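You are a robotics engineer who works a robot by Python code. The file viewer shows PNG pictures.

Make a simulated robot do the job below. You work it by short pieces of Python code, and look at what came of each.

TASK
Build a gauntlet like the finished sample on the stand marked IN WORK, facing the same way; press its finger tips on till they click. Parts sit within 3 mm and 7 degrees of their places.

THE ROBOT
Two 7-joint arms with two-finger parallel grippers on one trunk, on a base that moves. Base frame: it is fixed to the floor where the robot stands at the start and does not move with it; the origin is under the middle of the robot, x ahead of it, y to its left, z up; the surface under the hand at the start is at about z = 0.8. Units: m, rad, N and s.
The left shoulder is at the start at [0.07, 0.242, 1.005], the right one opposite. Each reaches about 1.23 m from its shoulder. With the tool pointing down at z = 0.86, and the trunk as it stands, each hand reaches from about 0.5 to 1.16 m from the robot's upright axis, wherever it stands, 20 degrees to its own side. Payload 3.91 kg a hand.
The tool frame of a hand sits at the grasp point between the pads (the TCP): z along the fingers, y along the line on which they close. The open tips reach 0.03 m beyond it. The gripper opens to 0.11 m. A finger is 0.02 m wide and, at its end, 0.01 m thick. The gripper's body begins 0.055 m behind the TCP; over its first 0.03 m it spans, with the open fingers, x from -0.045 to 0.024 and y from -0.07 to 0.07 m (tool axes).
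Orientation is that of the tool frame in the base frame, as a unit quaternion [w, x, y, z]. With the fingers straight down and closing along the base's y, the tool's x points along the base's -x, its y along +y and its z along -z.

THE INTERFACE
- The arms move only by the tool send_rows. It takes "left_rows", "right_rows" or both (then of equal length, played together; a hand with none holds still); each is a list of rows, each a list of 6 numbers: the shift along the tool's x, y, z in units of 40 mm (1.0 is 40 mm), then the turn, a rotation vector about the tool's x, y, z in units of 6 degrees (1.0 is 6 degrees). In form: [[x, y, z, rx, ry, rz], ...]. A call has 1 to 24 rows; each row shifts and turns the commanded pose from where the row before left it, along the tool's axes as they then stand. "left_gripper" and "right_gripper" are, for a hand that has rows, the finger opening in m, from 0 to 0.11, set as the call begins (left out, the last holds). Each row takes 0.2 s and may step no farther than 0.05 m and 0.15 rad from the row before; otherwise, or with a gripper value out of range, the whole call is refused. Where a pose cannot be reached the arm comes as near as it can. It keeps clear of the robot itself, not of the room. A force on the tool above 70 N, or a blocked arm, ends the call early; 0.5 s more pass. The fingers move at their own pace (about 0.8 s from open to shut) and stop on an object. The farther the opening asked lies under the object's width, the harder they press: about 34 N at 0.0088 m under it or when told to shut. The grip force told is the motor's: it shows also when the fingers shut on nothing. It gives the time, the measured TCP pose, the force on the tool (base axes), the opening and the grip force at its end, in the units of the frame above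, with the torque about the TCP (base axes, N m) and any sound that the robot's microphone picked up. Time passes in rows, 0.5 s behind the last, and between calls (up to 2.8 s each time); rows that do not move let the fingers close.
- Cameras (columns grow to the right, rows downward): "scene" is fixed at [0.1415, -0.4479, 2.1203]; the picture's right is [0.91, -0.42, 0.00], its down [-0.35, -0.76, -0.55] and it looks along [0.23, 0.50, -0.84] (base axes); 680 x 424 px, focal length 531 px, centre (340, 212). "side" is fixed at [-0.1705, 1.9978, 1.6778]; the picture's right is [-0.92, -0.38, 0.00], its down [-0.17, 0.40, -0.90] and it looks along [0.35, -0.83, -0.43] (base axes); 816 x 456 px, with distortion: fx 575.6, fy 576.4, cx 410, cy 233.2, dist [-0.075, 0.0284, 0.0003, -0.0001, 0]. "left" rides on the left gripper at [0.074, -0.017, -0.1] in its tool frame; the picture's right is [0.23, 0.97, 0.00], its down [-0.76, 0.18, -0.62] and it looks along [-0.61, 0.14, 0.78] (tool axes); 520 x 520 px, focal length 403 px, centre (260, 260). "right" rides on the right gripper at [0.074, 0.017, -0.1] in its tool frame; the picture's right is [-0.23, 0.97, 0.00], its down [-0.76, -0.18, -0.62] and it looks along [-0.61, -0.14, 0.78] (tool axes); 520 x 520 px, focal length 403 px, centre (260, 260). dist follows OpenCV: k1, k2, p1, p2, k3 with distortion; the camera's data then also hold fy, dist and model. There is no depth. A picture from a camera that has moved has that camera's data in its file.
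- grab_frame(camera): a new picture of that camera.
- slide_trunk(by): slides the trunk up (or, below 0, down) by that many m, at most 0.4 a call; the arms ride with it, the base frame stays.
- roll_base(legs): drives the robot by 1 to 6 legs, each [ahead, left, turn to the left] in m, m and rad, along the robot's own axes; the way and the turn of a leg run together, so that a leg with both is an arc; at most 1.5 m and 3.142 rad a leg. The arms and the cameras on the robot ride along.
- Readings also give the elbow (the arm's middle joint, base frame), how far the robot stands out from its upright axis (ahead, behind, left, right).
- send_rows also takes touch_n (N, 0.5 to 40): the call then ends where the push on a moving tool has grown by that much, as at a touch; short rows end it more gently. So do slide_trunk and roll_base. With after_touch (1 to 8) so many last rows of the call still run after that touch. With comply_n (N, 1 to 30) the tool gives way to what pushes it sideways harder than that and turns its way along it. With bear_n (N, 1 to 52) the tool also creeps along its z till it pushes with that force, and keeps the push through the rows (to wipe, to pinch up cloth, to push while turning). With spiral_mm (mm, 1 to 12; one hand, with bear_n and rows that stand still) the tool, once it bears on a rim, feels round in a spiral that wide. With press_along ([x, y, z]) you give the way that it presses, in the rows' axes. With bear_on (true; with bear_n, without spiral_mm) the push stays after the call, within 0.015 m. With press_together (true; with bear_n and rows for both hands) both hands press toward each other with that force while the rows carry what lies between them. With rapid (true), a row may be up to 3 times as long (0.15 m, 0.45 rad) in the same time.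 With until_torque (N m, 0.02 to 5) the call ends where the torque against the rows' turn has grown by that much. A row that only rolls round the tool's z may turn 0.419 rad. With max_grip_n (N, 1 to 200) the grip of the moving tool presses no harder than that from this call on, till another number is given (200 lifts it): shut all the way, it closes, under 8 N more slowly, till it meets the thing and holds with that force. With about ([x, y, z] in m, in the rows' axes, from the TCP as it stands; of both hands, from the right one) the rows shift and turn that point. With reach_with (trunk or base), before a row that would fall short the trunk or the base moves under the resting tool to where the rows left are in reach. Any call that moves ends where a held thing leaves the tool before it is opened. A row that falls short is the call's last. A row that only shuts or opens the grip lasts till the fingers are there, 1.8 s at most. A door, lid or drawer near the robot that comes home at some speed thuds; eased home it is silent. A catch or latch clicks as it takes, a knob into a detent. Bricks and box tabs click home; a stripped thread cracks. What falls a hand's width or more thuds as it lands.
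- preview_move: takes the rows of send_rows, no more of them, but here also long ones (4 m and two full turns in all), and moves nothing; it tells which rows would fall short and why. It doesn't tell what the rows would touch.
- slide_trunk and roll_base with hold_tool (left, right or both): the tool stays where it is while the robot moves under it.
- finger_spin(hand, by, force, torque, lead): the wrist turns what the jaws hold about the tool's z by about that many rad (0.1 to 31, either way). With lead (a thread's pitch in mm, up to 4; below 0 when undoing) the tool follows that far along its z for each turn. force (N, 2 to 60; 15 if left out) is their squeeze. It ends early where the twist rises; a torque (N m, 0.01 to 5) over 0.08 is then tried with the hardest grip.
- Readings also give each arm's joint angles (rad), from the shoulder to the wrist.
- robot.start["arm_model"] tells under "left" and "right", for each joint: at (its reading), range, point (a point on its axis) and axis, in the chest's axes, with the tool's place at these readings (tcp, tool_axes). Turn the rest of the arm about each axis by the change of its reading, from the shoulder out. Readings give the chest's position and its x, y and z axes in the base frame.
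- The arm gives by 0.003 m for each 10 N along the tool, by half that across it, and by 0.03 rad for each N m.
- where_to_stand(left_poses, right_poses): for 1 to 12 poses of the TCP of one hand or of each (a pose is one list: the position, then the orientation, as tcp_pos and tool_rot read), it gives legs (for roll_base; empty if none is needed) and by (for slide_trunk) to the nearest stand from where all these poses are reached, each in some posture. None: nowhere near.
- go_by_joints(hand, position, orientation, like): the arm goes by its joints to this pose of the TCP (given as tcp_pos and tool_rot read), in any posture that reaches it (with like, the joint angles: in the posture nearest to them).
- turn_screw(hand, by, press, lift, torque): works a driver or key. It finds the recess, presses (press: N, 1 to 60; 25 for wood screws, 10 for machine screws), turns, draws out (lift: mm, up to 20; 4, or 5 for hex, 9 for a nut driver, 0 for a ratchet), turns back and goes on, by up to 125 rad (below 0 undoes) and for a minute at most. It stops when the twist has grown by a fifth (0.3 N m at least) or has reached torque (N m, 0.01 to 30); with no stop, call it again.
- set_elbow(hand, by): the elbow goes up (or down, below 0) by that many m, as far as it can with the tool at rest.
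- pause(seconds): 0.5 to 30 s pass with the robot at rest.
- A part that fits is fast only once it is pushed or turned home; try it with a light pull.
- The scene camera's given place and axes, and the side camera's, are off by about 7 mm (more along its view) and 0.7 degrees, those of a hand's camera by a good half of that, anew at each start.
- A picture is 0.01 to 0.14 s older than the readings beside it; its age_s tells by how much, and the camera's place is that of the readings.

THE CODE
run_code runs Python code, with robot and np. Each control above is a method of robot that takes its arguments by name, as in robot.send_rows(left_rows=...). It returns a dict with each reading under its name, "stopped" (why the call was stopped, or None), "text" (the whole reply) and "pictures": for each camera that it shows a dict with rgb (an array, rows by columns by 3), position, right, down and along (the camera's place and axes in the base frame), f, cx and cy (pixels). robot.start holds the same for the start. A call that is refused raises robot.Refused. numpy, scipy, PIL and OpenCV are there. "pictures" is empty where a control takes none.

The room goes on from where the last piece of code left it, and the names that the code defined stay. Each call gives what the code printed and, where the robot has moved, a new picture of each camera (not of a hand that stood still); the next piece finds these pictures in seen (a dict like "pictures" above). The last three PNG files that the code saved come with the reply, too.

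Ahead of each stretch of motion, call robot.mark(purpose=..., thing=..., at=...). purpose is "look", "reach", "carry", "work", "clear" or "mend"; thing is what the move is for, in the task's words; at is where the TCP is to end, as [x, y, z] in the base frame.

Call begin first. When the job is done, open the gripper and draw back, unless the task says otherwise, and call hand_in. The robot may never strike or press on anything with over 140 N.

Request:
begin()

```text
The code runs in /workdir/runs/start0.
clock: 0.0
left_tcp_pos: [0.4985, 0.613, 1.1089]
left_tool_rot: [-0.001, 0.0, 1.0, -0.001]
left_ft_force: [0.4, 1.1, -0.4]
left_ft_torque: [-0.02, 0.01, -0.04]
left_finger_gap: 0.1098
left_gripper_force: 0.0
left_joint angles: [0.436, 1.96, -0.101, 1.983, 2.04, -1.737, 0.347]
left_elbow: [0.0201, 0.7442, 1.2023]
right_tcp_pos: [0.7774, 0.0586, 1.0741]
right_tool_rot: [-0.001, 0.0, 1.0, 0.0]
right_ft_force: [-0.2, -0.1, 0.3]
right_ft_torque: [0.04, 0.02, 0.02]
right_finger_gap: 0.11
right_gripper_force: 0.0
right_joint angles: [1.66, 0.3, -1.185, 1.529, -1.501, 1.981, -1.881]
right_elbow: [0.5953, -0.3701, 1.0638]
trunk travel left (down, up): [-0.45, 0.49]
robot x, y, heading: [-0.0014, 0.0021, 0.002]
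stands out: [0.835, 0.27, 0.841, 0.457]
chest position: [0.0077, 0.0035, 1.0051]
chest axes: [[1.0, 0.0, -0.0076], [0.0, 1.0, -0.0041], [0.0076, 0.0041, 1.0]]
at 0 s; pictures: scene, right, left, side
```

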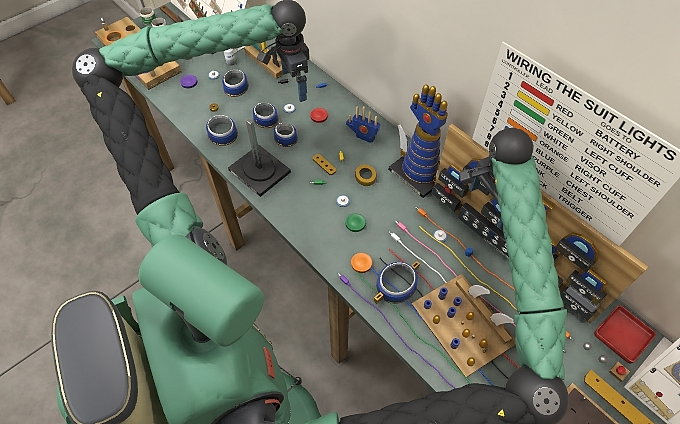

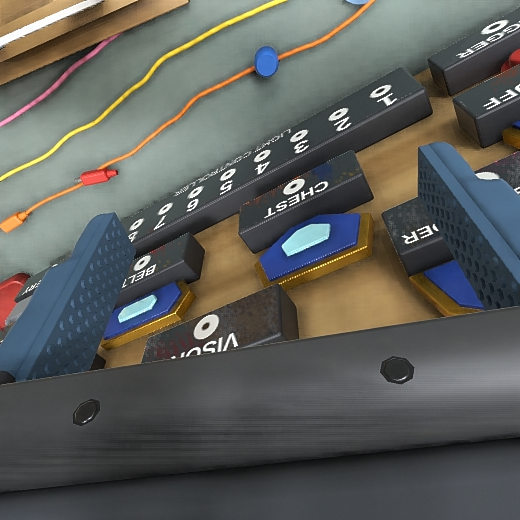

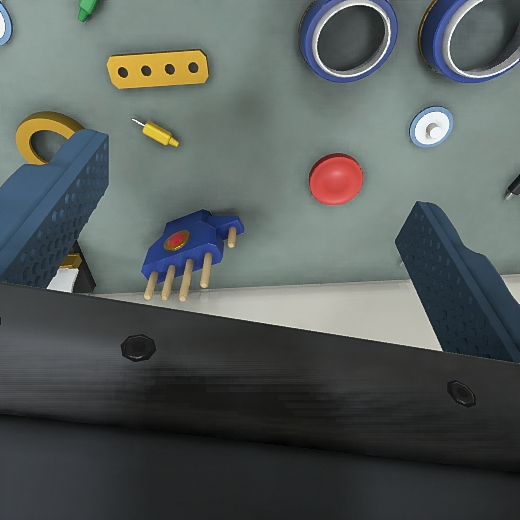

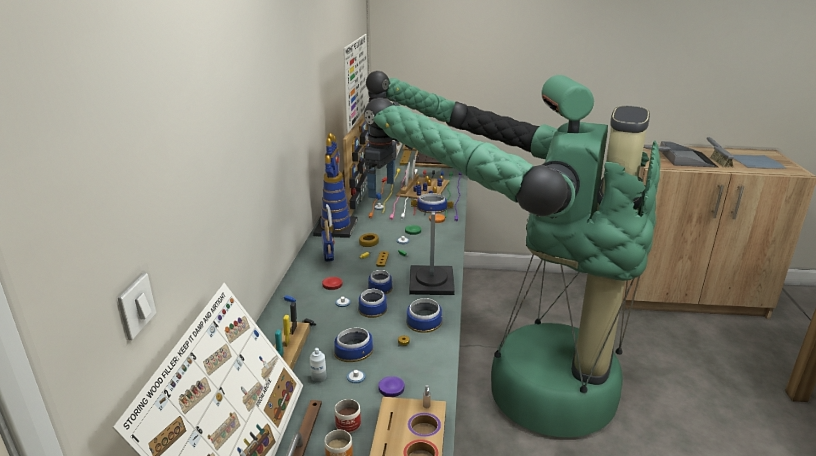

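```python
from PIL import Image
import cv2, os
print(robot.start.keys())
P=robot.start['pictures']
for k,v in P.items():
    print(k,{a:(b if a!='rgb' else b.shape) for a,b in v.items()})
def crop(img,box,s,name):
    x0,y0,x1,y1=box
    im=Image.fromarray(img[y0:y1,x0:x1]).resize((int((x1-x0)*s),int((y1-y0)*s)),Image.LANCZOS)
    im.save(name)
crop(P['scene']['rgb'],(170,40,470,240),4,'a.png')
crop(P['scene']['rgb'],(320,180,560,400),4,'b.png')
crop(P['side']['rgb'],(290,110,490,400),4,'c.png')
print(robot.start['arm_model'])
print(robot.start['text'])
```

```text
dict_keys(['stopped', 'text', 'clock', 'left_tcp_pos', 'left_tool_rot', 'left_ft_force', 'left_ft_torque', 'left_finger_gap', 'left_gripper_force', 'left_joint angles', 'left_elbow', 'right_tcp_pos', 'right_tool_rot', 'right_ft_force', 'right_ft_torque', 'right_finger_gap', 'right_gripper_force', 'right_joint angles', 'right_elbow', 'trunk travel left (down, up)', 'robot x, y, heading', 'stands out', 'chest position', 'chest axes', 'pictures', 'arm_model'])
scene {'position': array([ 0.1415, -0.4479,  2.1203]), 'right': array([ 0.9084, -0.4181,  0.    ]), 'down': array([-0.3501, -0.7607, -0.5466]), 'along': array([ 0.2285,  0.4966, -0.8374]), 'f': 530.9, 'cx': 340.0, 'cy': 212.0, 'age_s': 0.019, 'rgb': (424, 680, 3)}
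right {'position': array([0.7042, 0.0758, 1.1728]), 'right': array([ 0.2291,  0.9734, -0.0014]), 'down': array([ 0.7615, -0.1783,  0.6231]), 'along': array([ 0.6062, -0.1439, -0.7821]), 'f': 403.1, 'cx': 260.0, 'cy': 260.0, 'age_s': 0.047, 'rgb': (520, 520, 3)}
left {'position': array([0.4244, 0.5975, 1.2088]), 'right': array([-0.2282,  0.9736, -0.0015]), 'down': array([0.7623, 0.1796, 0.6217]), 'along': array([ 0.6055,  0.1406, -0.7833]), 'f': 403.1, 'cx': 260.0, 'cy': 260.0, 'age_s': 0.031, 'rgb': (520, 520, 3)}
side {'position': array([-0.1705,  1.9978,  1.6778]), 'right': array([-0.9232, -0.3843,  0.    ]), 'down': array([-0.1667,  0.4005, -0.901 ]), 'along': array([ 0.3463, -0.8318, -0.4338]), 'f': 575.6, 'cx': 410.0, 'cy': 233.2, 'fy': 576.4, 'dist': array([-0.075 ,  0.0284,  0.0003, -0.0001,  0.    ]), 'model': 'radial', 'age_s': 0.028, 'rgb': (456, 816, 3)}
{'left': {'at': [0.43668, 1.96035, -0.10053, 1.98322, 2.03994, -1.73713, 0.34715], 'range': [[-1.15192, 2.96706], [-0.40143, 2.56563], [-2.56563, 2.56563], [0.03491, 2.51327], [-2.86234, 2.86234], [-2.00713, 2.00713], [-3.00197, 3.00197]], 'point': [[0.0623, 0.1517, 0.0018], [0.0623, 0.2384, 0.0022], [0.0358, 0.3882, 0.0584], [0.0089, 0.7393, 0.2024], [0.165, 0.7175, 0.2475], [0.479, 0.6032, 0.3073], [0.4798, 0.6036, 0.2523]], 'axis': [[0.0, -1.0, -0.0041], [0.9029, -0.0017, 0.4298], [0.1632, -0.9237, -0.3466], [0.305, 0.3814, -0.8726], [-0.925, 0.3366, -0.1762], [-0.34, -0.9404, -0.0116], [-0.0142, -0.0072, 0.9999]], 'slides': [False, False, False, False, False, False, False], 'tcp': [0.4817, 0.6046, 0.1173], 'tool_axes': [[-0.9999, -0.0002, -0.0142], [-0.0003, 1.0, 0.0072], [0.0142, 0.0072, -0.9999]]}, 'right': {'at': [1.66033, 0.30002, -1.18473, 1.52908, -1.50168, 1.9806, -1.88216], 'range': [[-1.15192, 2.96706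], [-0.40143, 2.56563], [-2.56563, 2.56563], [0.03491, 2.51327], [-2.86234, 2.86234], [-2.00713, 2.00713], [-3.00197, 3.00197]], 'point': [[0.0623, -0.16, 0.0006], [0.0623, -0.2466, 0.0002], [0.2166, -0.2946, 0.0151], [0.5853, -0.3739, 0.0647], [0.6642, -0.2472, 0.1327], [0.7576, 0.0482, 0.2714], [0.7584, 0.0486, 0.2164]], 'axis': [[0.0, -1.0, -0.0041], [0.0971, 0.0041, -0.9953], [0.9508, -0.2959, 0.0915], [-0.2007, -0.3635, 0.9097], [0.2754, 0.8703, 0.4084], [-0.9518, 0.3066, -0.0115], [0.0144, 0.0069, -0.9999]], 'slides': [False, False, False, False, False, False, False], 'tcp': [0.7604, 0.0495, 0.0814], 'tool_axes': [[-0.9999, 0.0003, -0.0143], [0.0002, 1.0, 0.0069], [0.0144, 0.0069, -0.9999]]}}
clock: 0.0
left_tcp_pos: [0.4985, 0.613, 1.1089]
left_tool_rot: [-0.001, 0.0, 1.0, -0.001]
left_ft_force: [0.4, 1.1, -0.4]
left_ft_torque: [-0.02, 0.01, -0.04]
left_finger_gap: 0.1098
left_gripper_force: 0.0
left_joint angles: [0.436, 1.96, -0.101, 1.983, 2.04, -1.737, 0.347]
left_elbow: [0.0201, 0.7442, 1.2023]
right_tcp_pos: [0.7774, 0.0586, 1.0741]
right_tool_rot: [-0.001, 0.0, 1.0, 0.0]
right_ft_force: [-0.2, -0.1, 0.3]
right_ft_torque: [0.04, 0.02, 0.02]
right_finger_gap: 0.11
right_gripper_force: 0.0
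right_joint angles: [1.66, 0.3, -1.185, 1.529, -1.501, 1.981, -1.881]
right_elbow: [0.5953, -0.3701, 1.0638]
trunk travel left (down, up): [-0.45, 0.49]
robot x, y, heading: [-0.0014, 0.0021, 0.002]
stands out: [0.835, 0.27, 0.841, 0.457]
chest position: [0.0077, 0.0035, 1.0051]
chest axes: [[1.0, 0.0, -0.0076], [0.0, 1.0, -0.0041], [0.0076, 0.0041, 1.0]]
at 0 s; pictures: a.png, b.png, c.png
```

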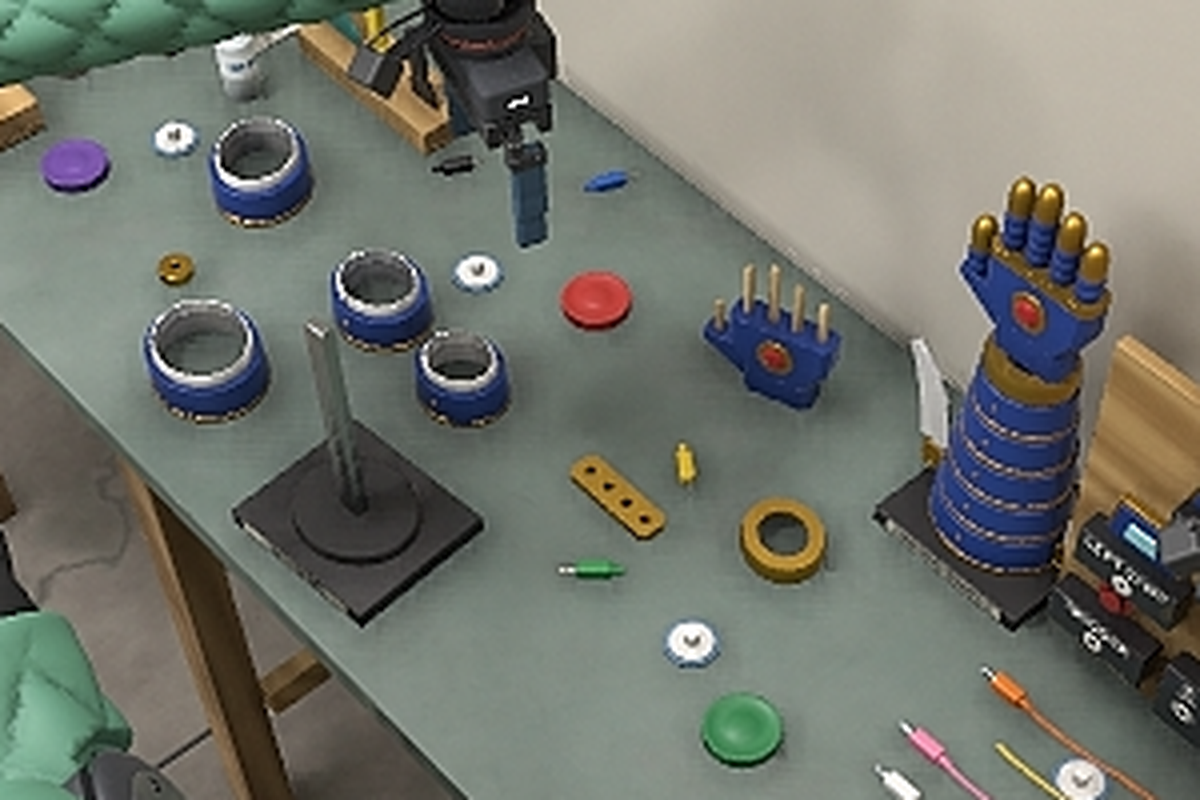

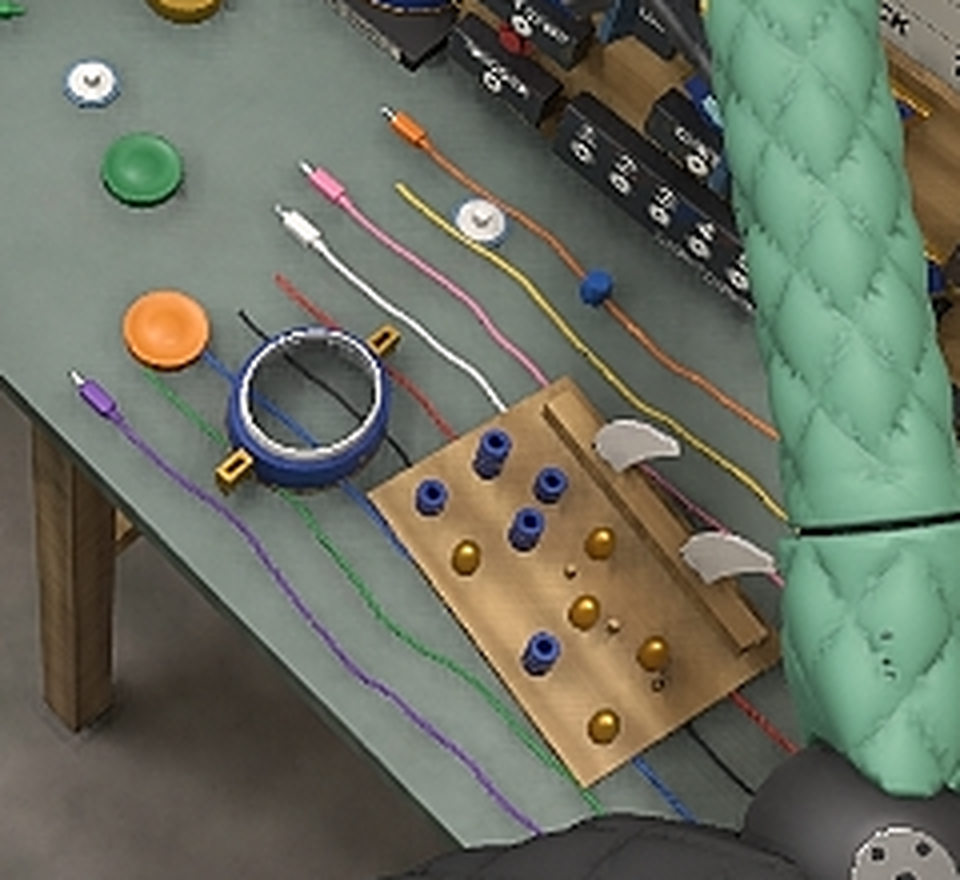

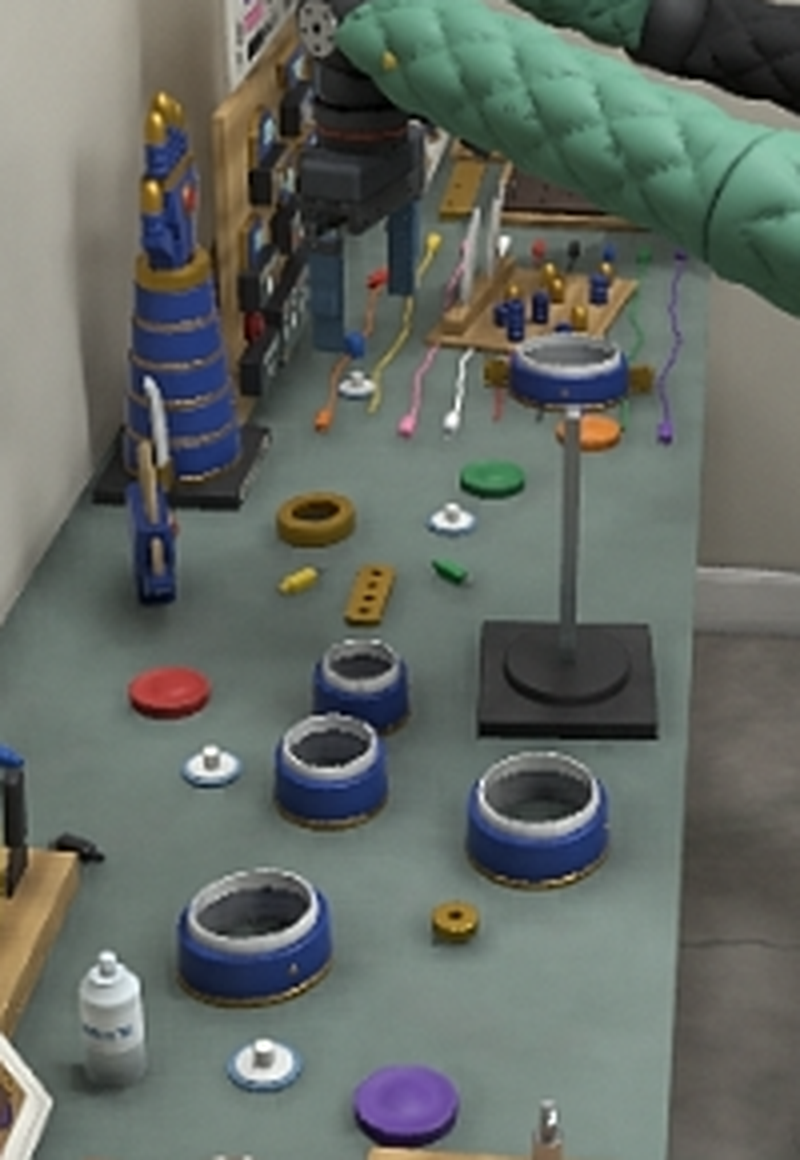

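```python
import time
def grab(cam,n=1):
    ims=[];
    for i in range(n):
        r=robot.grab_frame(camera=cam)
        p=r['pictures'][cam]
        ims.append(p['rgb'].astype(np.float32))
    p=dict(p); p['rgb']=np.clip(np.mean(ims,0)+.5,0,255).astype(np.uint8); p['avg']=np.mean(ims,0)
    return p,r
t=time.time()
S0,r=grab('scene',8)
print(time.time()-t, r['clock'] if 'clock' in r else r.keys())
D0,r=grab('side',8)
L0,r=grab('left',4)
R0,r=grab('right',4)
print(r['text'])
def crop(img,box,s,name=None,interp=Image.BICUBIC):
    if isinstance(img,dict): img=img['rgb']
    x0,y0,x1,y1=[int(v) for v in box]
    im=Image.fromarray(img).crop((x0,y0,x1,y1)).resize((int((x1-x0)*s),int((y1-y0)*s)),interp)
    if name: im.save(name)
    return im
crop(S0,(375,75,475,205),9,'a.png')
crop(D0,(305,125,375,270),8,'b.png')
crop(L0,(0,0,520,310),2.5,'c.png')
```

```text
4.282105922698975 dict_keys(['stopped', 'text', 'taken', 'pictures'])
taken
at 0 s; pictures: a.png, b.png, c.png
```

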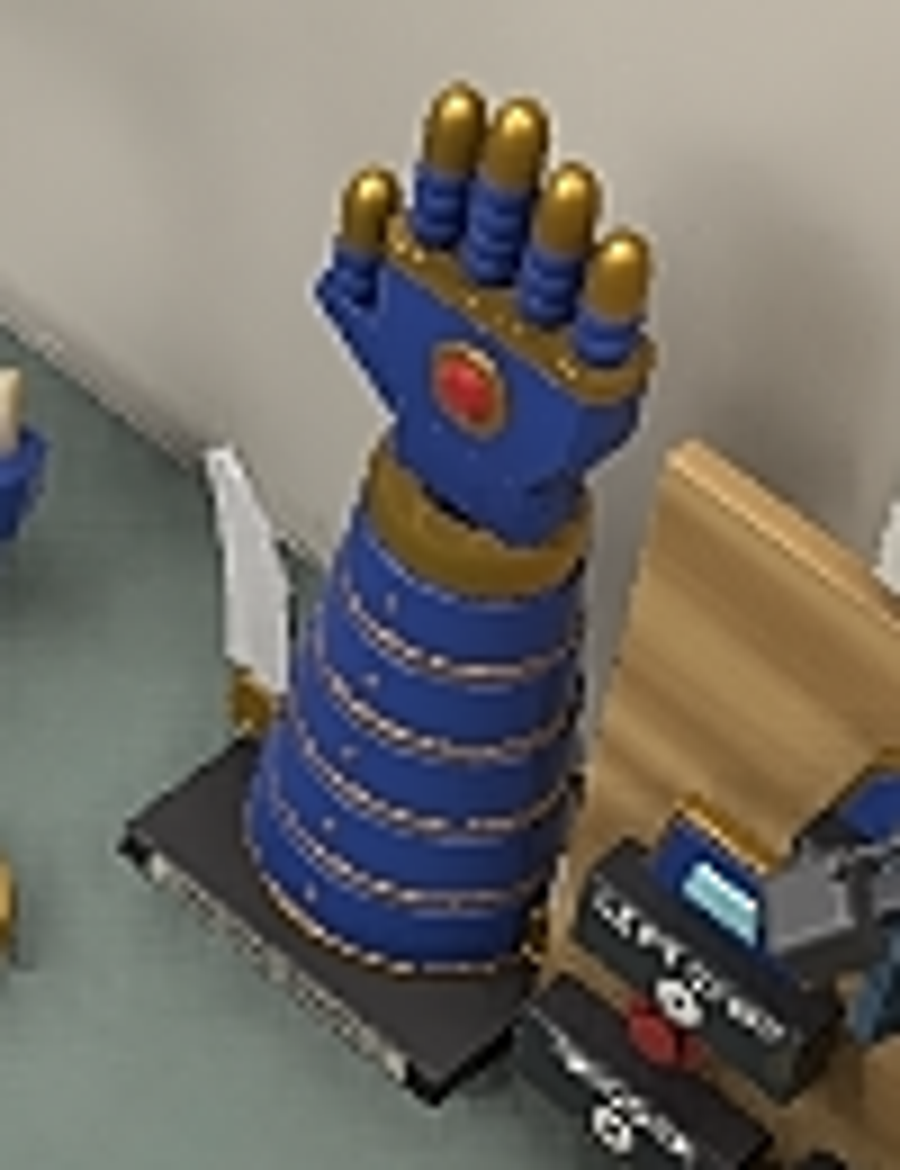

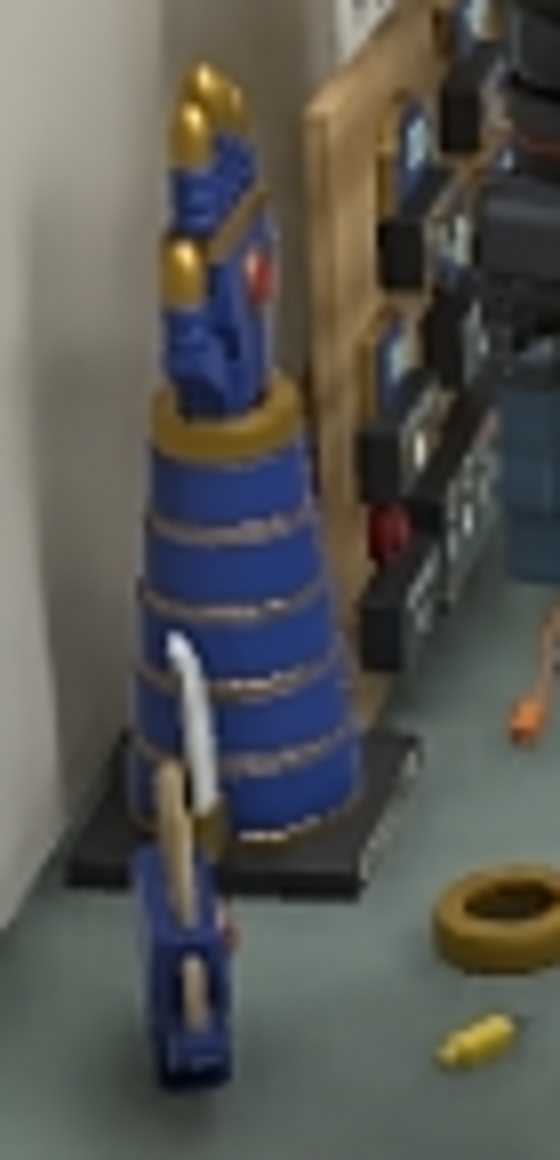

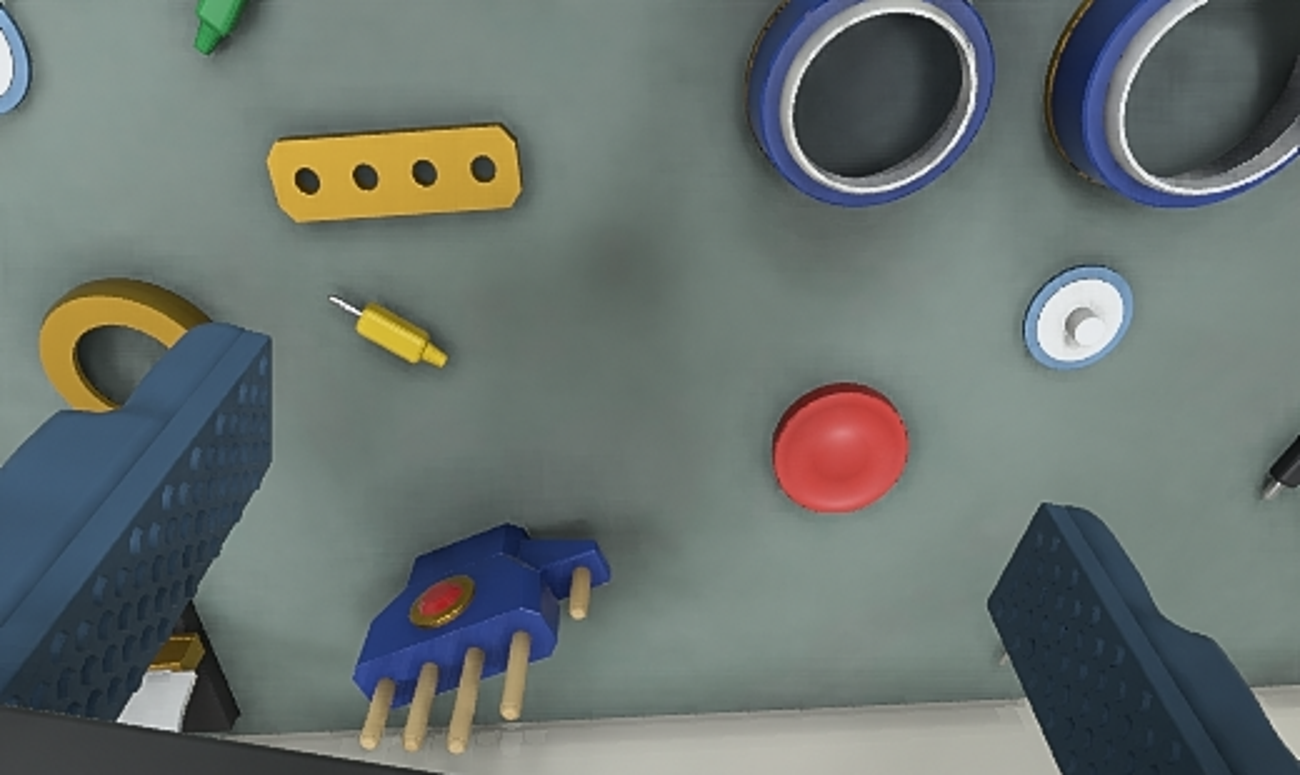

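```python
from scipy.spatial.transform import Rotation as Rot
from scipy.optimize import least_squares
np.set_printoptions(precision=4,suppress=True,linewidth=150)
def ray(p,u,v):
    f=p['f']; fy=p.get('fy',f)
    x=(u-p['cx'])/f; y=(v-p['cy'])/fy
    if 'dist' in p:
        K=np.array([[f,0,p['cx']],[0,fy,p['cy']],[0,0,1]])
        x,y=cv2.undistortPoints(np.array([[[u,v]]],float),K,np.array(p['dist'],float))[0,0]
    d=np.array(p['along'])+x*np.array(p['right'])+y*np.array(p['down'])
    return np.array(p['position'],float),d/np.linalg.norm(d)
def onz(p,u,v,z):
    o,d=ray(p,u,v); return o+d*(z-o[2])/d[2]
def proj(p,X):
    X=np.atleast_2d(X)-np.array(p['position'])
    z=X@np.array(p['along']); x=X@np.array(p['right'])/z; y=X@np.array(p['down'])/z
    if 'dist' in p:
        k1,k2,p1,p2,k3=p['dist']; r2=x*x+y*y; s=1+k1*r2+k2*r2*r2+k3*r2**3
        x,y=x*s+2*p1*x*y+p2*(r2+2*x*x), y*s+p1*(r2+2*y*y)+2*p2*x*y
    return np.stack([p['cx']+p['f']*x,p['cy']+p.get('fy',p['f'])*y],1)
def tri(obs):
    A=np.zeros((3,3));b=np.zeros(3)
    for p,u,v in obs:
        o,d=ray(p,u,v); M=np.eye(3)-np.outer(d,d); A+=M;b+=M@o
    X=np.linalg.solve(A,b)
    return X,[np.round(proj(p,X)[0]-[u,v],1) for p,u,v in obs]
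def sc(u,v): return (S0,170+u/4,40+v/4)
def sd(u,v): return (D0,290+u/4,110+v/4)
def lf(u,v): return (L0,u/2.5,v/2.5)
print('red',tri([sc(596,296),sd(169,688),lf(841,452)]))
print('white',tri([sc(478,266),sd(211,752),lf(1088,332)]))
print('midfinger',tri([sc(774,268),lf(457,745)]))
print('ringS',tri([sc(460,358),sd(361,661),lf(879,97)]))
print('ring2',tri([sc(379,281),sd(331,742)]))
print('ring3',tri([sc(258,152),sd(254,908)]))
print('ring4',tri([sc(200,340),sd(539,790)]))
print('wrist',tri([sc(784,533),sd(316,511)]))
print('bar',tri([sc(618,495),sd(370,592),lf(395,175)]))
print('posttop',tri([sc(316,327),sd(573,412)]))
print('postbase',tri([sc(355,508),sd(567,658)]))
print('stand corners',tri([sc(234,515),sd(657,722)]),tri([sc(362,612),sd(655,625)]),tri([sc(483,522),sd(483,622)]),tri([sc(357,420),sd(479,722)]))
print('green',tri([sc(742,727),sd(492,476)]))
print('purple',tri([sc(75,161),sd(406,1098)]))
print('orange',tri([(S0,320+167/4,180+326/4),sd(588,431)]))
print('bigring',tri([(S0,320+311/4,180+392/4),sd(568,353)]))
print('sample mid tip',tri([(S0,375+520/9,75+105/9),(D0,305+203/8,125+65/8)]))
print('sample thumb',tri([(S0,375+372/9,75+170/9),(D0,305+182/8,125+242/8)]))
print('sample fin',tri([(S0,375+217/9,75+455/9),(D0,305+176/8,125+638/8)]))
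print('sample base corner',tri([(S0,375+122/9,75+832/9),(D0,305+360/8,125+872/8)]),tri([(S0,375+432/9,75+1080/9),(D0,305+421/8,125+738/8)]))
print('edge',onz(S0,170,40+325/4,.8),onz(S0,320+470/4,180+845/4,.8))
print('wall',onz(S0,170+560/4,40+75/4,.8),onz(S0,170+940/4,40+390/4,.8))
```

```text
red (array([0.6065, 0.7246, 0.8048]), [array([ 0.9, -1.6]), array([1. , 0.8]), array([-1.3, -2. ])])
white (array([0.5299, 0.7986, 0.8094]), [array([ 1. , -2.6]), array([1.3, 1.2]), array([-3.7, -4. ])])
midfinger (array([0.6987, 0.5846, 0.9273]), [array([ 0.6, -1.4]), array([-1.1, -4.7])])
ringS (array([0.4686, 0.6818, 0.8352]), [array([ 0.7, -1.7]), array([0.9, 1. ]), array([-3.3, -2.1])])
ring2 (array([0.4396, 0.787 , 0.834 ]), [array([ 1.1, -1.1]), array([1.7, 0.8])])
ring3 (array([0.3989, 0.977 , 0.8324]), [array([ 1.3, -1.3]), array([2.4, 1.1])])
ring4 (array([0.2856, 0.7863, 0.8334]), [array([ 1.4, -1. ]), array([2. , 0.7])])
wrist (array([0.6335, 0.4254, 0.8118]), [array([ 0.5, -0.5]), array([0.5, 0.3])])
bar (array([0.5376, 0.5235, 0.8006]), [array([ 0.8, -1.2]), array([0.4, 0.7]), array([-1.8, -2.8])])
posttop (array([0.3413, 0.5869, 1.018 ]), [array([ 1.1, -0.9]), array([1.3, 0.5])])
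postbase (array([0.3425, 0.5847, 0.8157]), [array([ 1.1, -0.9]), array([1.4, 0.5])])
stand corners (array([0.2562, 0.627 , 0.8038]), [array([ 1.3, -0.9]), array([1.6, 0.5])]) (array([0.309 , 0.4937, 0.8066]), [array([-0.3,  0.2]), array([-0.4, -0.1])]) (array([0.43  , 0.539 , 0.8044]), [array([ 1. , -0.9]), array([1.3, 0.5])]) (array([0.3758, 0.6777, 0.8043]), [array([ 0.9, -0.8]), array([1.3, 0.5])])
green (array([0.5297, 0.2843, 0.8024]), [array([ 0.4, -0.4]), array([0.4, 0.2])])
purple (array([0.2549, 1.0674, 0.8017]), [array([ 1.6, -1.3]), array([3. , 1.1])])
orange (array([0.487 , 0.1582, 0.8022]), [array([-0.1,  0. ]), array([-0.1, -0. ])])
bigring (array([0.5447, 0.0588, 0.8336]), [array([-0.1,  0. ]), array([-0.1, -0. ])])
sample mid tip (array([0.788 , 0.3805, 1.149 ]), [array([ 0.4, -0.6]), array([0.4, 0.4])])
sample thumb (array([0.7745, 0.4276, 1.0878]), [array([ 0.5, -0.7]), array([0.5, 0.4])])
sample fin (array([0.7622, 0.4691, 0.9283]), [array([ 0.9, -1.2]), array([1.1, 0.8])])
sample base corner (array([0.7096, 0.419 , 0.8085]), [array([ 0.6, -0.7]), array([0.7, 0.4])]) (array([0.753 , 0.2812, 0.8088]), [array([ 0.1, -0.2]), array([0.2, 0.1])])
edge [0.137  0.9018 0.8   ] [ 0.4995 -0.2373  0.8   ]
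wall [0.682  0.9893 0.8   ] [0.8164 0.5105 0.8   ]
at 0 s; pictures: none, as the robot has not moved
```

```python
crop(S0,(195,60,305,200),8,'a.png')
crop(D0,(325,260,460,370),9,'b.png')
crop(S0,(365,250,525,385),7,'c.png')
print(proj(S0,[[0.824,0.271,0.928],[0.811,0.313,0.83]]))
```

```text
[[452.1983 164.8954]
 [435.562  176.4393]]
at 0 s; pictures: a.png, b.png, c.png
```

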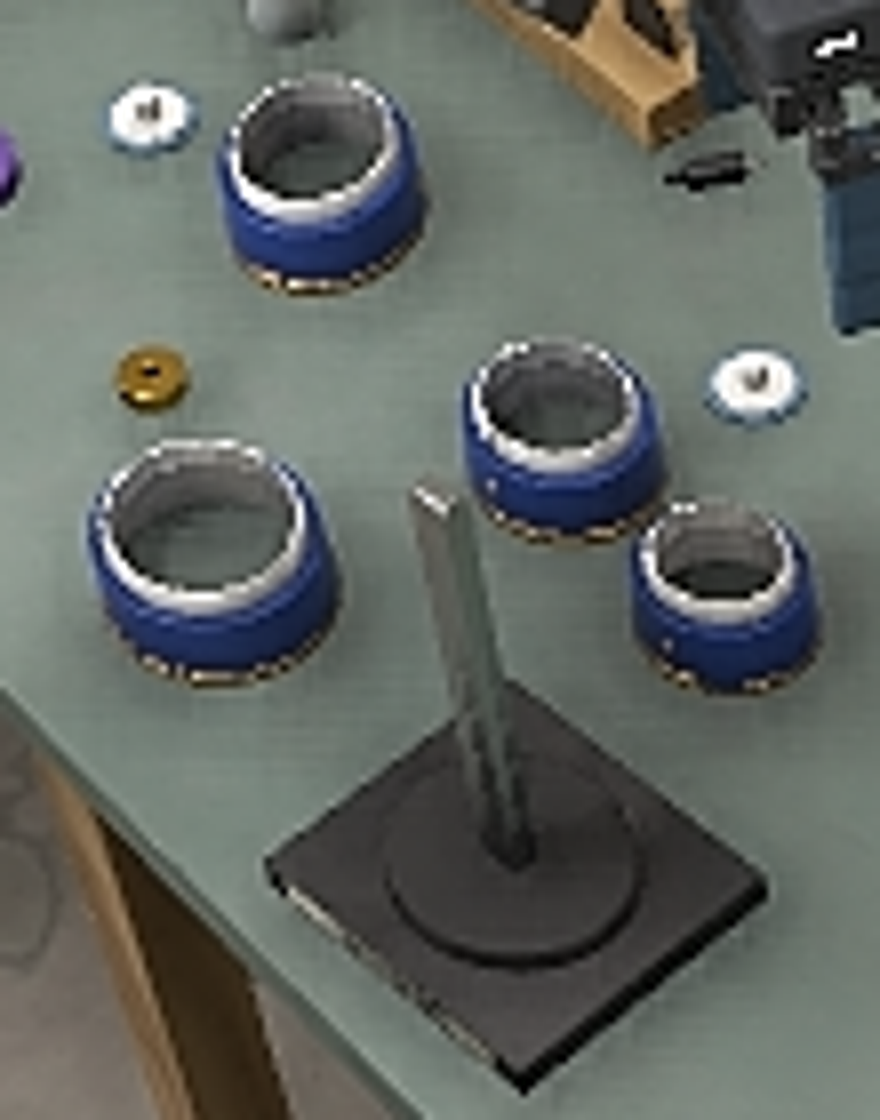

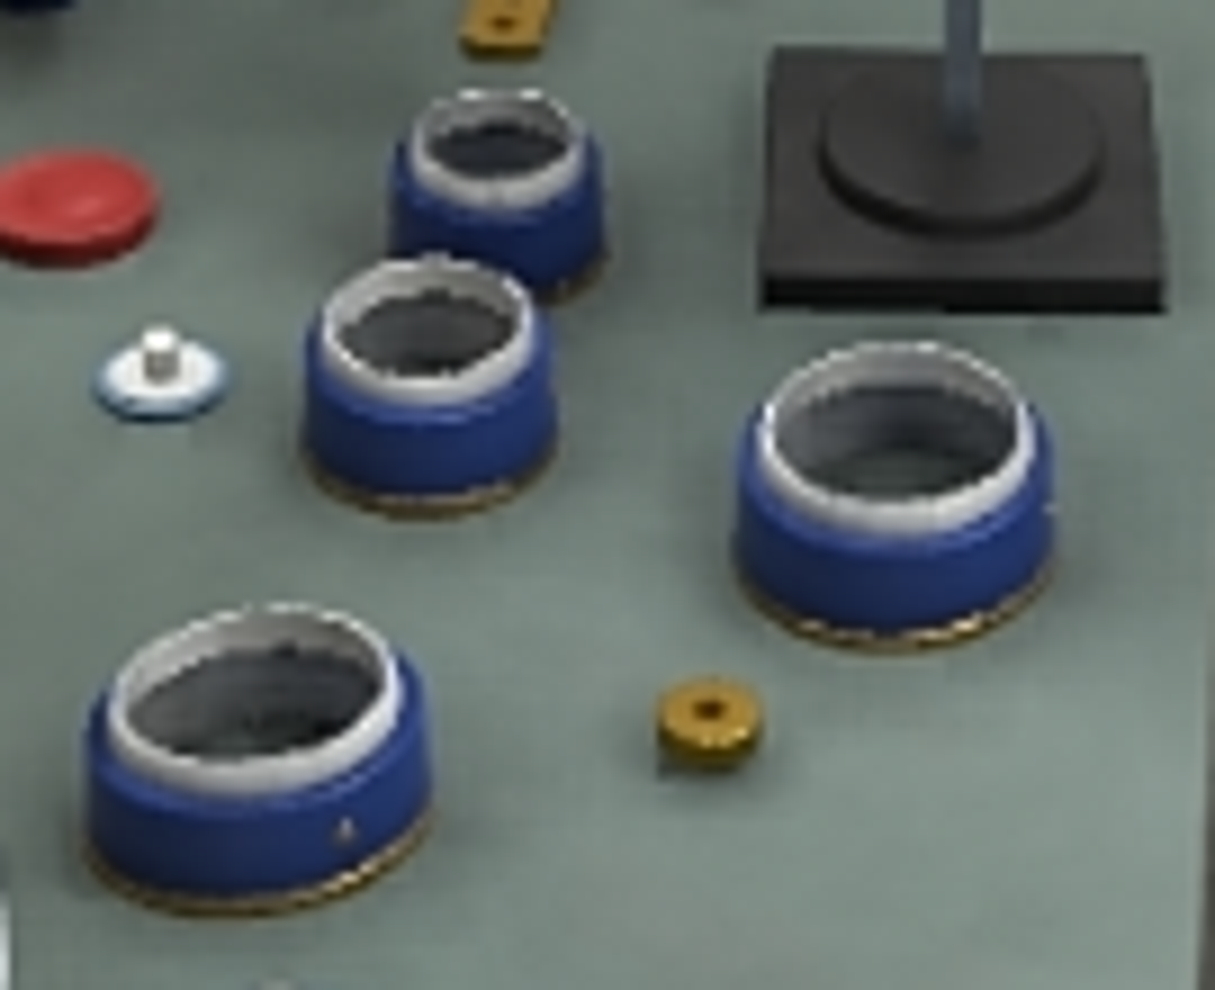

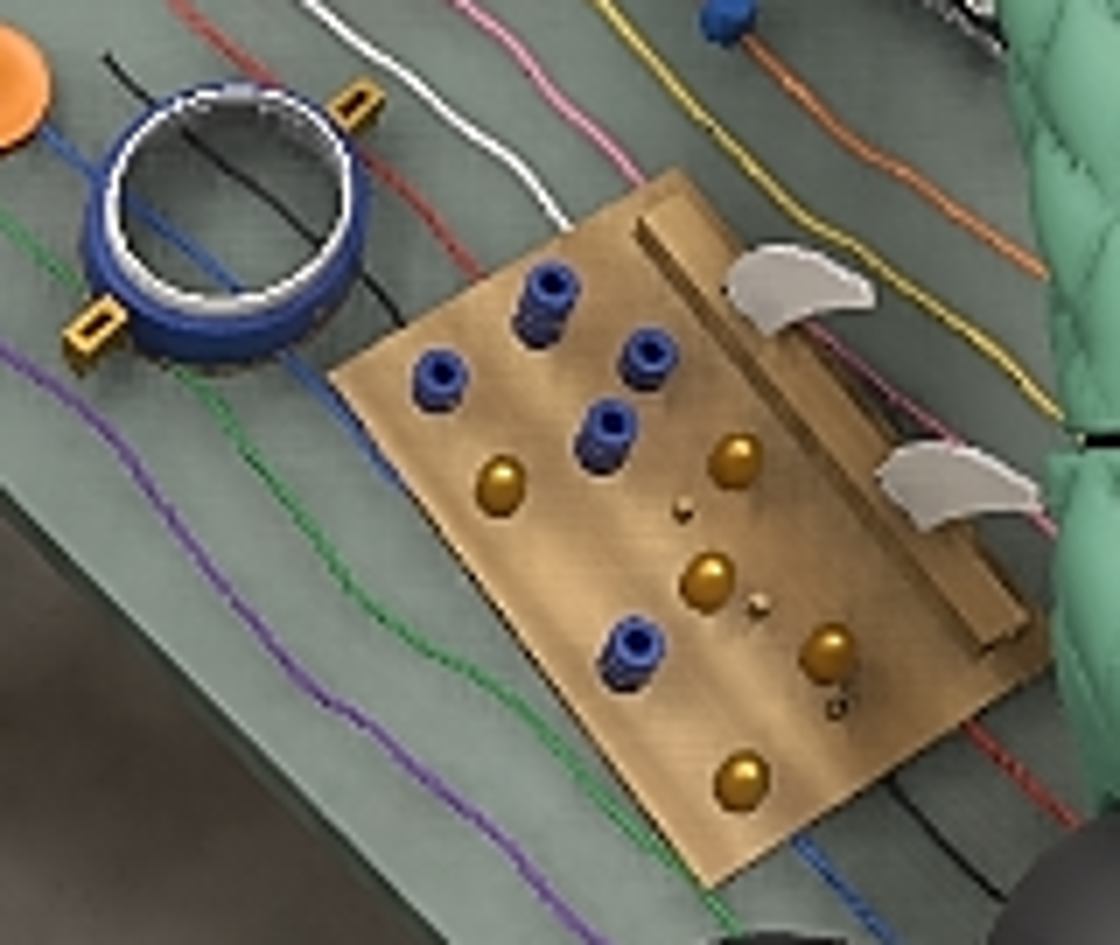

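```python
from scipy.spatial import ConvexHull
from PIL import ImageDraw
def ell(c,a,b,yaw,z,n=48):
    # yaw: heading of the minor axis (b); a is across it
    t=np.linspace(0,2*np.pi,n,endpoint=False)
    e1=np.array([np.cos(yaw),np.sin(yaw)]); e2=np.array([-e1[1],e1[0]])
    xy=np.array(c[:2])+np.outer(b*np.cos(t),e1)+np.outer(a*np.sin(t),e2)
    return np.c_[xy,np.full(n,z)]
def sdf(pts,G):
    h=ConvexHull(pts); E=h.equations
    return (G@E[:,:2].T+E[:,2]).max(1)
def blueness(p):
    a=(p['avg'] if 'avg' in p else p['rgb']).astype(float)
    return (a[...,2]-np.maximum(a[...,0],a[...,1]))/(a.max(2)+25)
def ringmask(p,q,G,w=0.5):
    x,y,z0,yaw,a,b,tap,h,li,lh=q
    A=proj(p,np.r_[ell((x,y),a,b,yaw,z0+0.003),ell((x,y),a-tap,b-tap,yaw,z0+h)])
    B=proj(p,np.r_[ell((x,y),a-tap-li,b-tap-li,yaw,z0+h),ell((x,y),a-tap-li-0.001,b-tap-li-0.001,yaw,z0+h+lh)])
    s=np.maximum(sdf(A,G),-sdf(B,G))
    return 1/(1+np.exp(np.clip(s/w,-30,30)))
def fitring(views,q0,free_shift=True,prior=None,excl=None):
    data=[]
    for p in views:
        x,y,z0,yaw,a,b=q0[:6]
        U=proj(p,np.r_[ell((x,y),a*1.15,a*1.15,0,z0-.003),ell((x,y),a*1.15,a*1.15,0,z0+0.04)])
        H,W=p['rgb'].shape[:2]
        u0,v0=np.maximum(U.min(0).astype(int),0);u1,v1=np.minimum(U.max(0).astype(int)+1,[W,H])
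        st=max(1,int((u1-u0)/70))
        uu,vv=np.meshgrid(np.arange(u0,u1,st),np.arange(v0,v1,st))
        G=np.c_[uu.ravel(),vv.ravel()]+0.5
        m=blueness(p)[vv.ravel(),uu.ravel()]
        m=np.clip(m/np.percentile(m[m>0.2],40),0,1)
        data.append((p,G,m))
    sig=np.array([1,1,.001,10,1,1,.001,.001,.001,.001]) if prior is None else prior
    def res(v):
        q=v[:10]; r=[]
        for i,(p,G,m) in enumerate(data):
            sh=v[10+2*i:12+2*i]
            r.append(ringmask(p,q,G+sh)-m); r.append(sh*0.3)
        r.append((q-q0)/sig*0.3)
        return np.concatenate(r)
    v0=np.r_[q0,np.zeros(2*len(views))]
    s=least_squares(res,v0,x_scale=np.r_[[.001]*3,.1,[.001]*6,[1]*2*len(views)],loss='soft_l1',f_scale=0.3,diff_step=None,max_nfev=60)
    return s.x,s.cost
ring0={'r5':(0.4686,0.6818,.033),'r4':(0.4396,0.787,.037),'r3':(0.3989,0.977,.042),'r2':(0.2856,0.7863,.046),'r1':(0.5447,0.0588,.05)}
RF={}
for k,(x,y,a) in ring0.items():
    views=[S0,D0]+([L0] if k in('r5','r4') else [])
    best=None
    for yaw in (0,1,2):
        q0=np.array([x,y,0.795,yaw,a*1.05,a*.92,.003,.032,.005,.007])
        v,c=fitring(views,q0)
        if best is None or c<best[1]: best=(v,c)
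    v=best[0];RF[k]=v
    print(k,v[:3],'yaw',np.degrees(v[3]).round(1),v[4:10],v[10:].round(1),round(best[1],1))
```

```text
r5 [0.4695 0.6819 0.8117] yaw 30.5 [0.0393 0.0351 0.0012 0.0274 0.0064 0.0101] [ 0.8 -4.4  0.5 -2.7 -1.6 -0. ] 43.0
r4 [0.4404 0.7954 0.8019] yaw 113.2 [0.0386 0.0427 0.0005 0.0328 0.0061 0.0091] [ 0.7 -3.9  0.1  0.2  3.9  0. ] 34.5
r3 [0.4039 0.9765 0.7951] yaw 53.1 [0.042  0.0476 0.0009 0.0308 0.0054 0.0147] [ 3.2 -1.5  0.7  0.6] 7.3
r2 [0.2879 0.7873 0.795 ] yaw 8.5 [0.0508 0.0463 0.0008 0.0318 0.0049 0.0145] [ 1.7 -1.6  1.2  0.5] 6.4
r1 [0.5447 0.0563 0.7953] yaw 100.8 [0.0562 0.0508 0.0002 0.0294 0.0069 0.0141] [ 0.2  0.8 -0.3  0.4] 29.0
at 0 s; pictures: none, as the robot has not moved
```

```python
AM=robot.start['arm_model']
def fk(hand,q,chest=None):
    m=AM[hand]; T=np.eye(4); pts=[]
    for i in range(7):
        ax=np.array(m['axis'][i]);ax=ax/np.linalg.norm(ax);pt=np.array(m['point'][i])
        pts.append(T[:3,:3]@pt+T[:3,3])
        Ti=np.eye(4);Ti[:3,:3]=Rot.from_rotvec(ax*(q[i]-m['at'][i])).as_matrix();Ti[:3,3]=pt-Ti[:3,:3]@pt
        T=T@Ti
    p=T[:3,:3]@np.array(m['tcp'])+T[:3,3]; R=T[:3,:3]@np.array(m['tool_axes']).T
    if chest is not None:
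        cp,cR=chest; return cR@p+cp,cR@R,np.array(pts)@cR.T+cp
    return p,R,np.array(pts)
st=robot.start
chest0=(np.array(st['chest position']),np.array(st['chest axes']).T)
for h in('left','right'):
    p,R,pts=fk(h,st[h+'_joint angles'],chest0); print(p,st[h+'_tcp_pos'],pts[3],pts[5])
def toolR(az,tilt=0,roll=0):
    # az: heading (deg) in which the fingers lean / the camera looks when upright is az+180 ; tilt from straight down, camera on top
    a=np.radians(az);t=np.radians(tilt)
    d=np.array([np.cos(a),np.sin(a),0]);up=np.array([0,0,1.])
    z=d*np.sin(t)-up*np.cos(t); x=d*np.cos(t)+up*np.sin(t); y=np.cross(z,x)
    return np.c_[x,y,z]@Rot.from_rotvec([0,0,np.radians(roll)]).as_matrix()
print(toolR(0,60)); print(toolR(180,0))
def quat(R):
    q=Rot.from_matrix(R).as_quat(); return [q[3],q[0],q[1],q[2]]
def Rq(q): return Rot.from_quat([q[1],q[2],q[3],q[0]]).as_matrix()
print(Rq(st['left_tool_rot']))
```

```text
[0.4905 0.6087 1.1157] [0.4985, 0.613, 1.1089] [0.0184 0.7437 1.2043] [0.4894 0.6082 1.3057]
[0.7686 0.0533 1.0802] [0.7774, 0.0586, 1.0741] [ 0.5935 -0.3701  1.0667] [0.7675 0.0529 1.2702]
[[ 0.5    0.     0.866]
 [ 0.    -1.     0.   ]
 [ 0.866  0.    -0.5  ]]
[[-1.  0.  0.]
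 [ 0.  1.  0.]
 [ 0.  0. -1.]]
[[-1.    -0.    -0.002]
 [ 0.     1.    -0.002]
 [ 0.002 -0.002 -1.   ]]
at 0 s; pictures: none, as the robot has not moved
```

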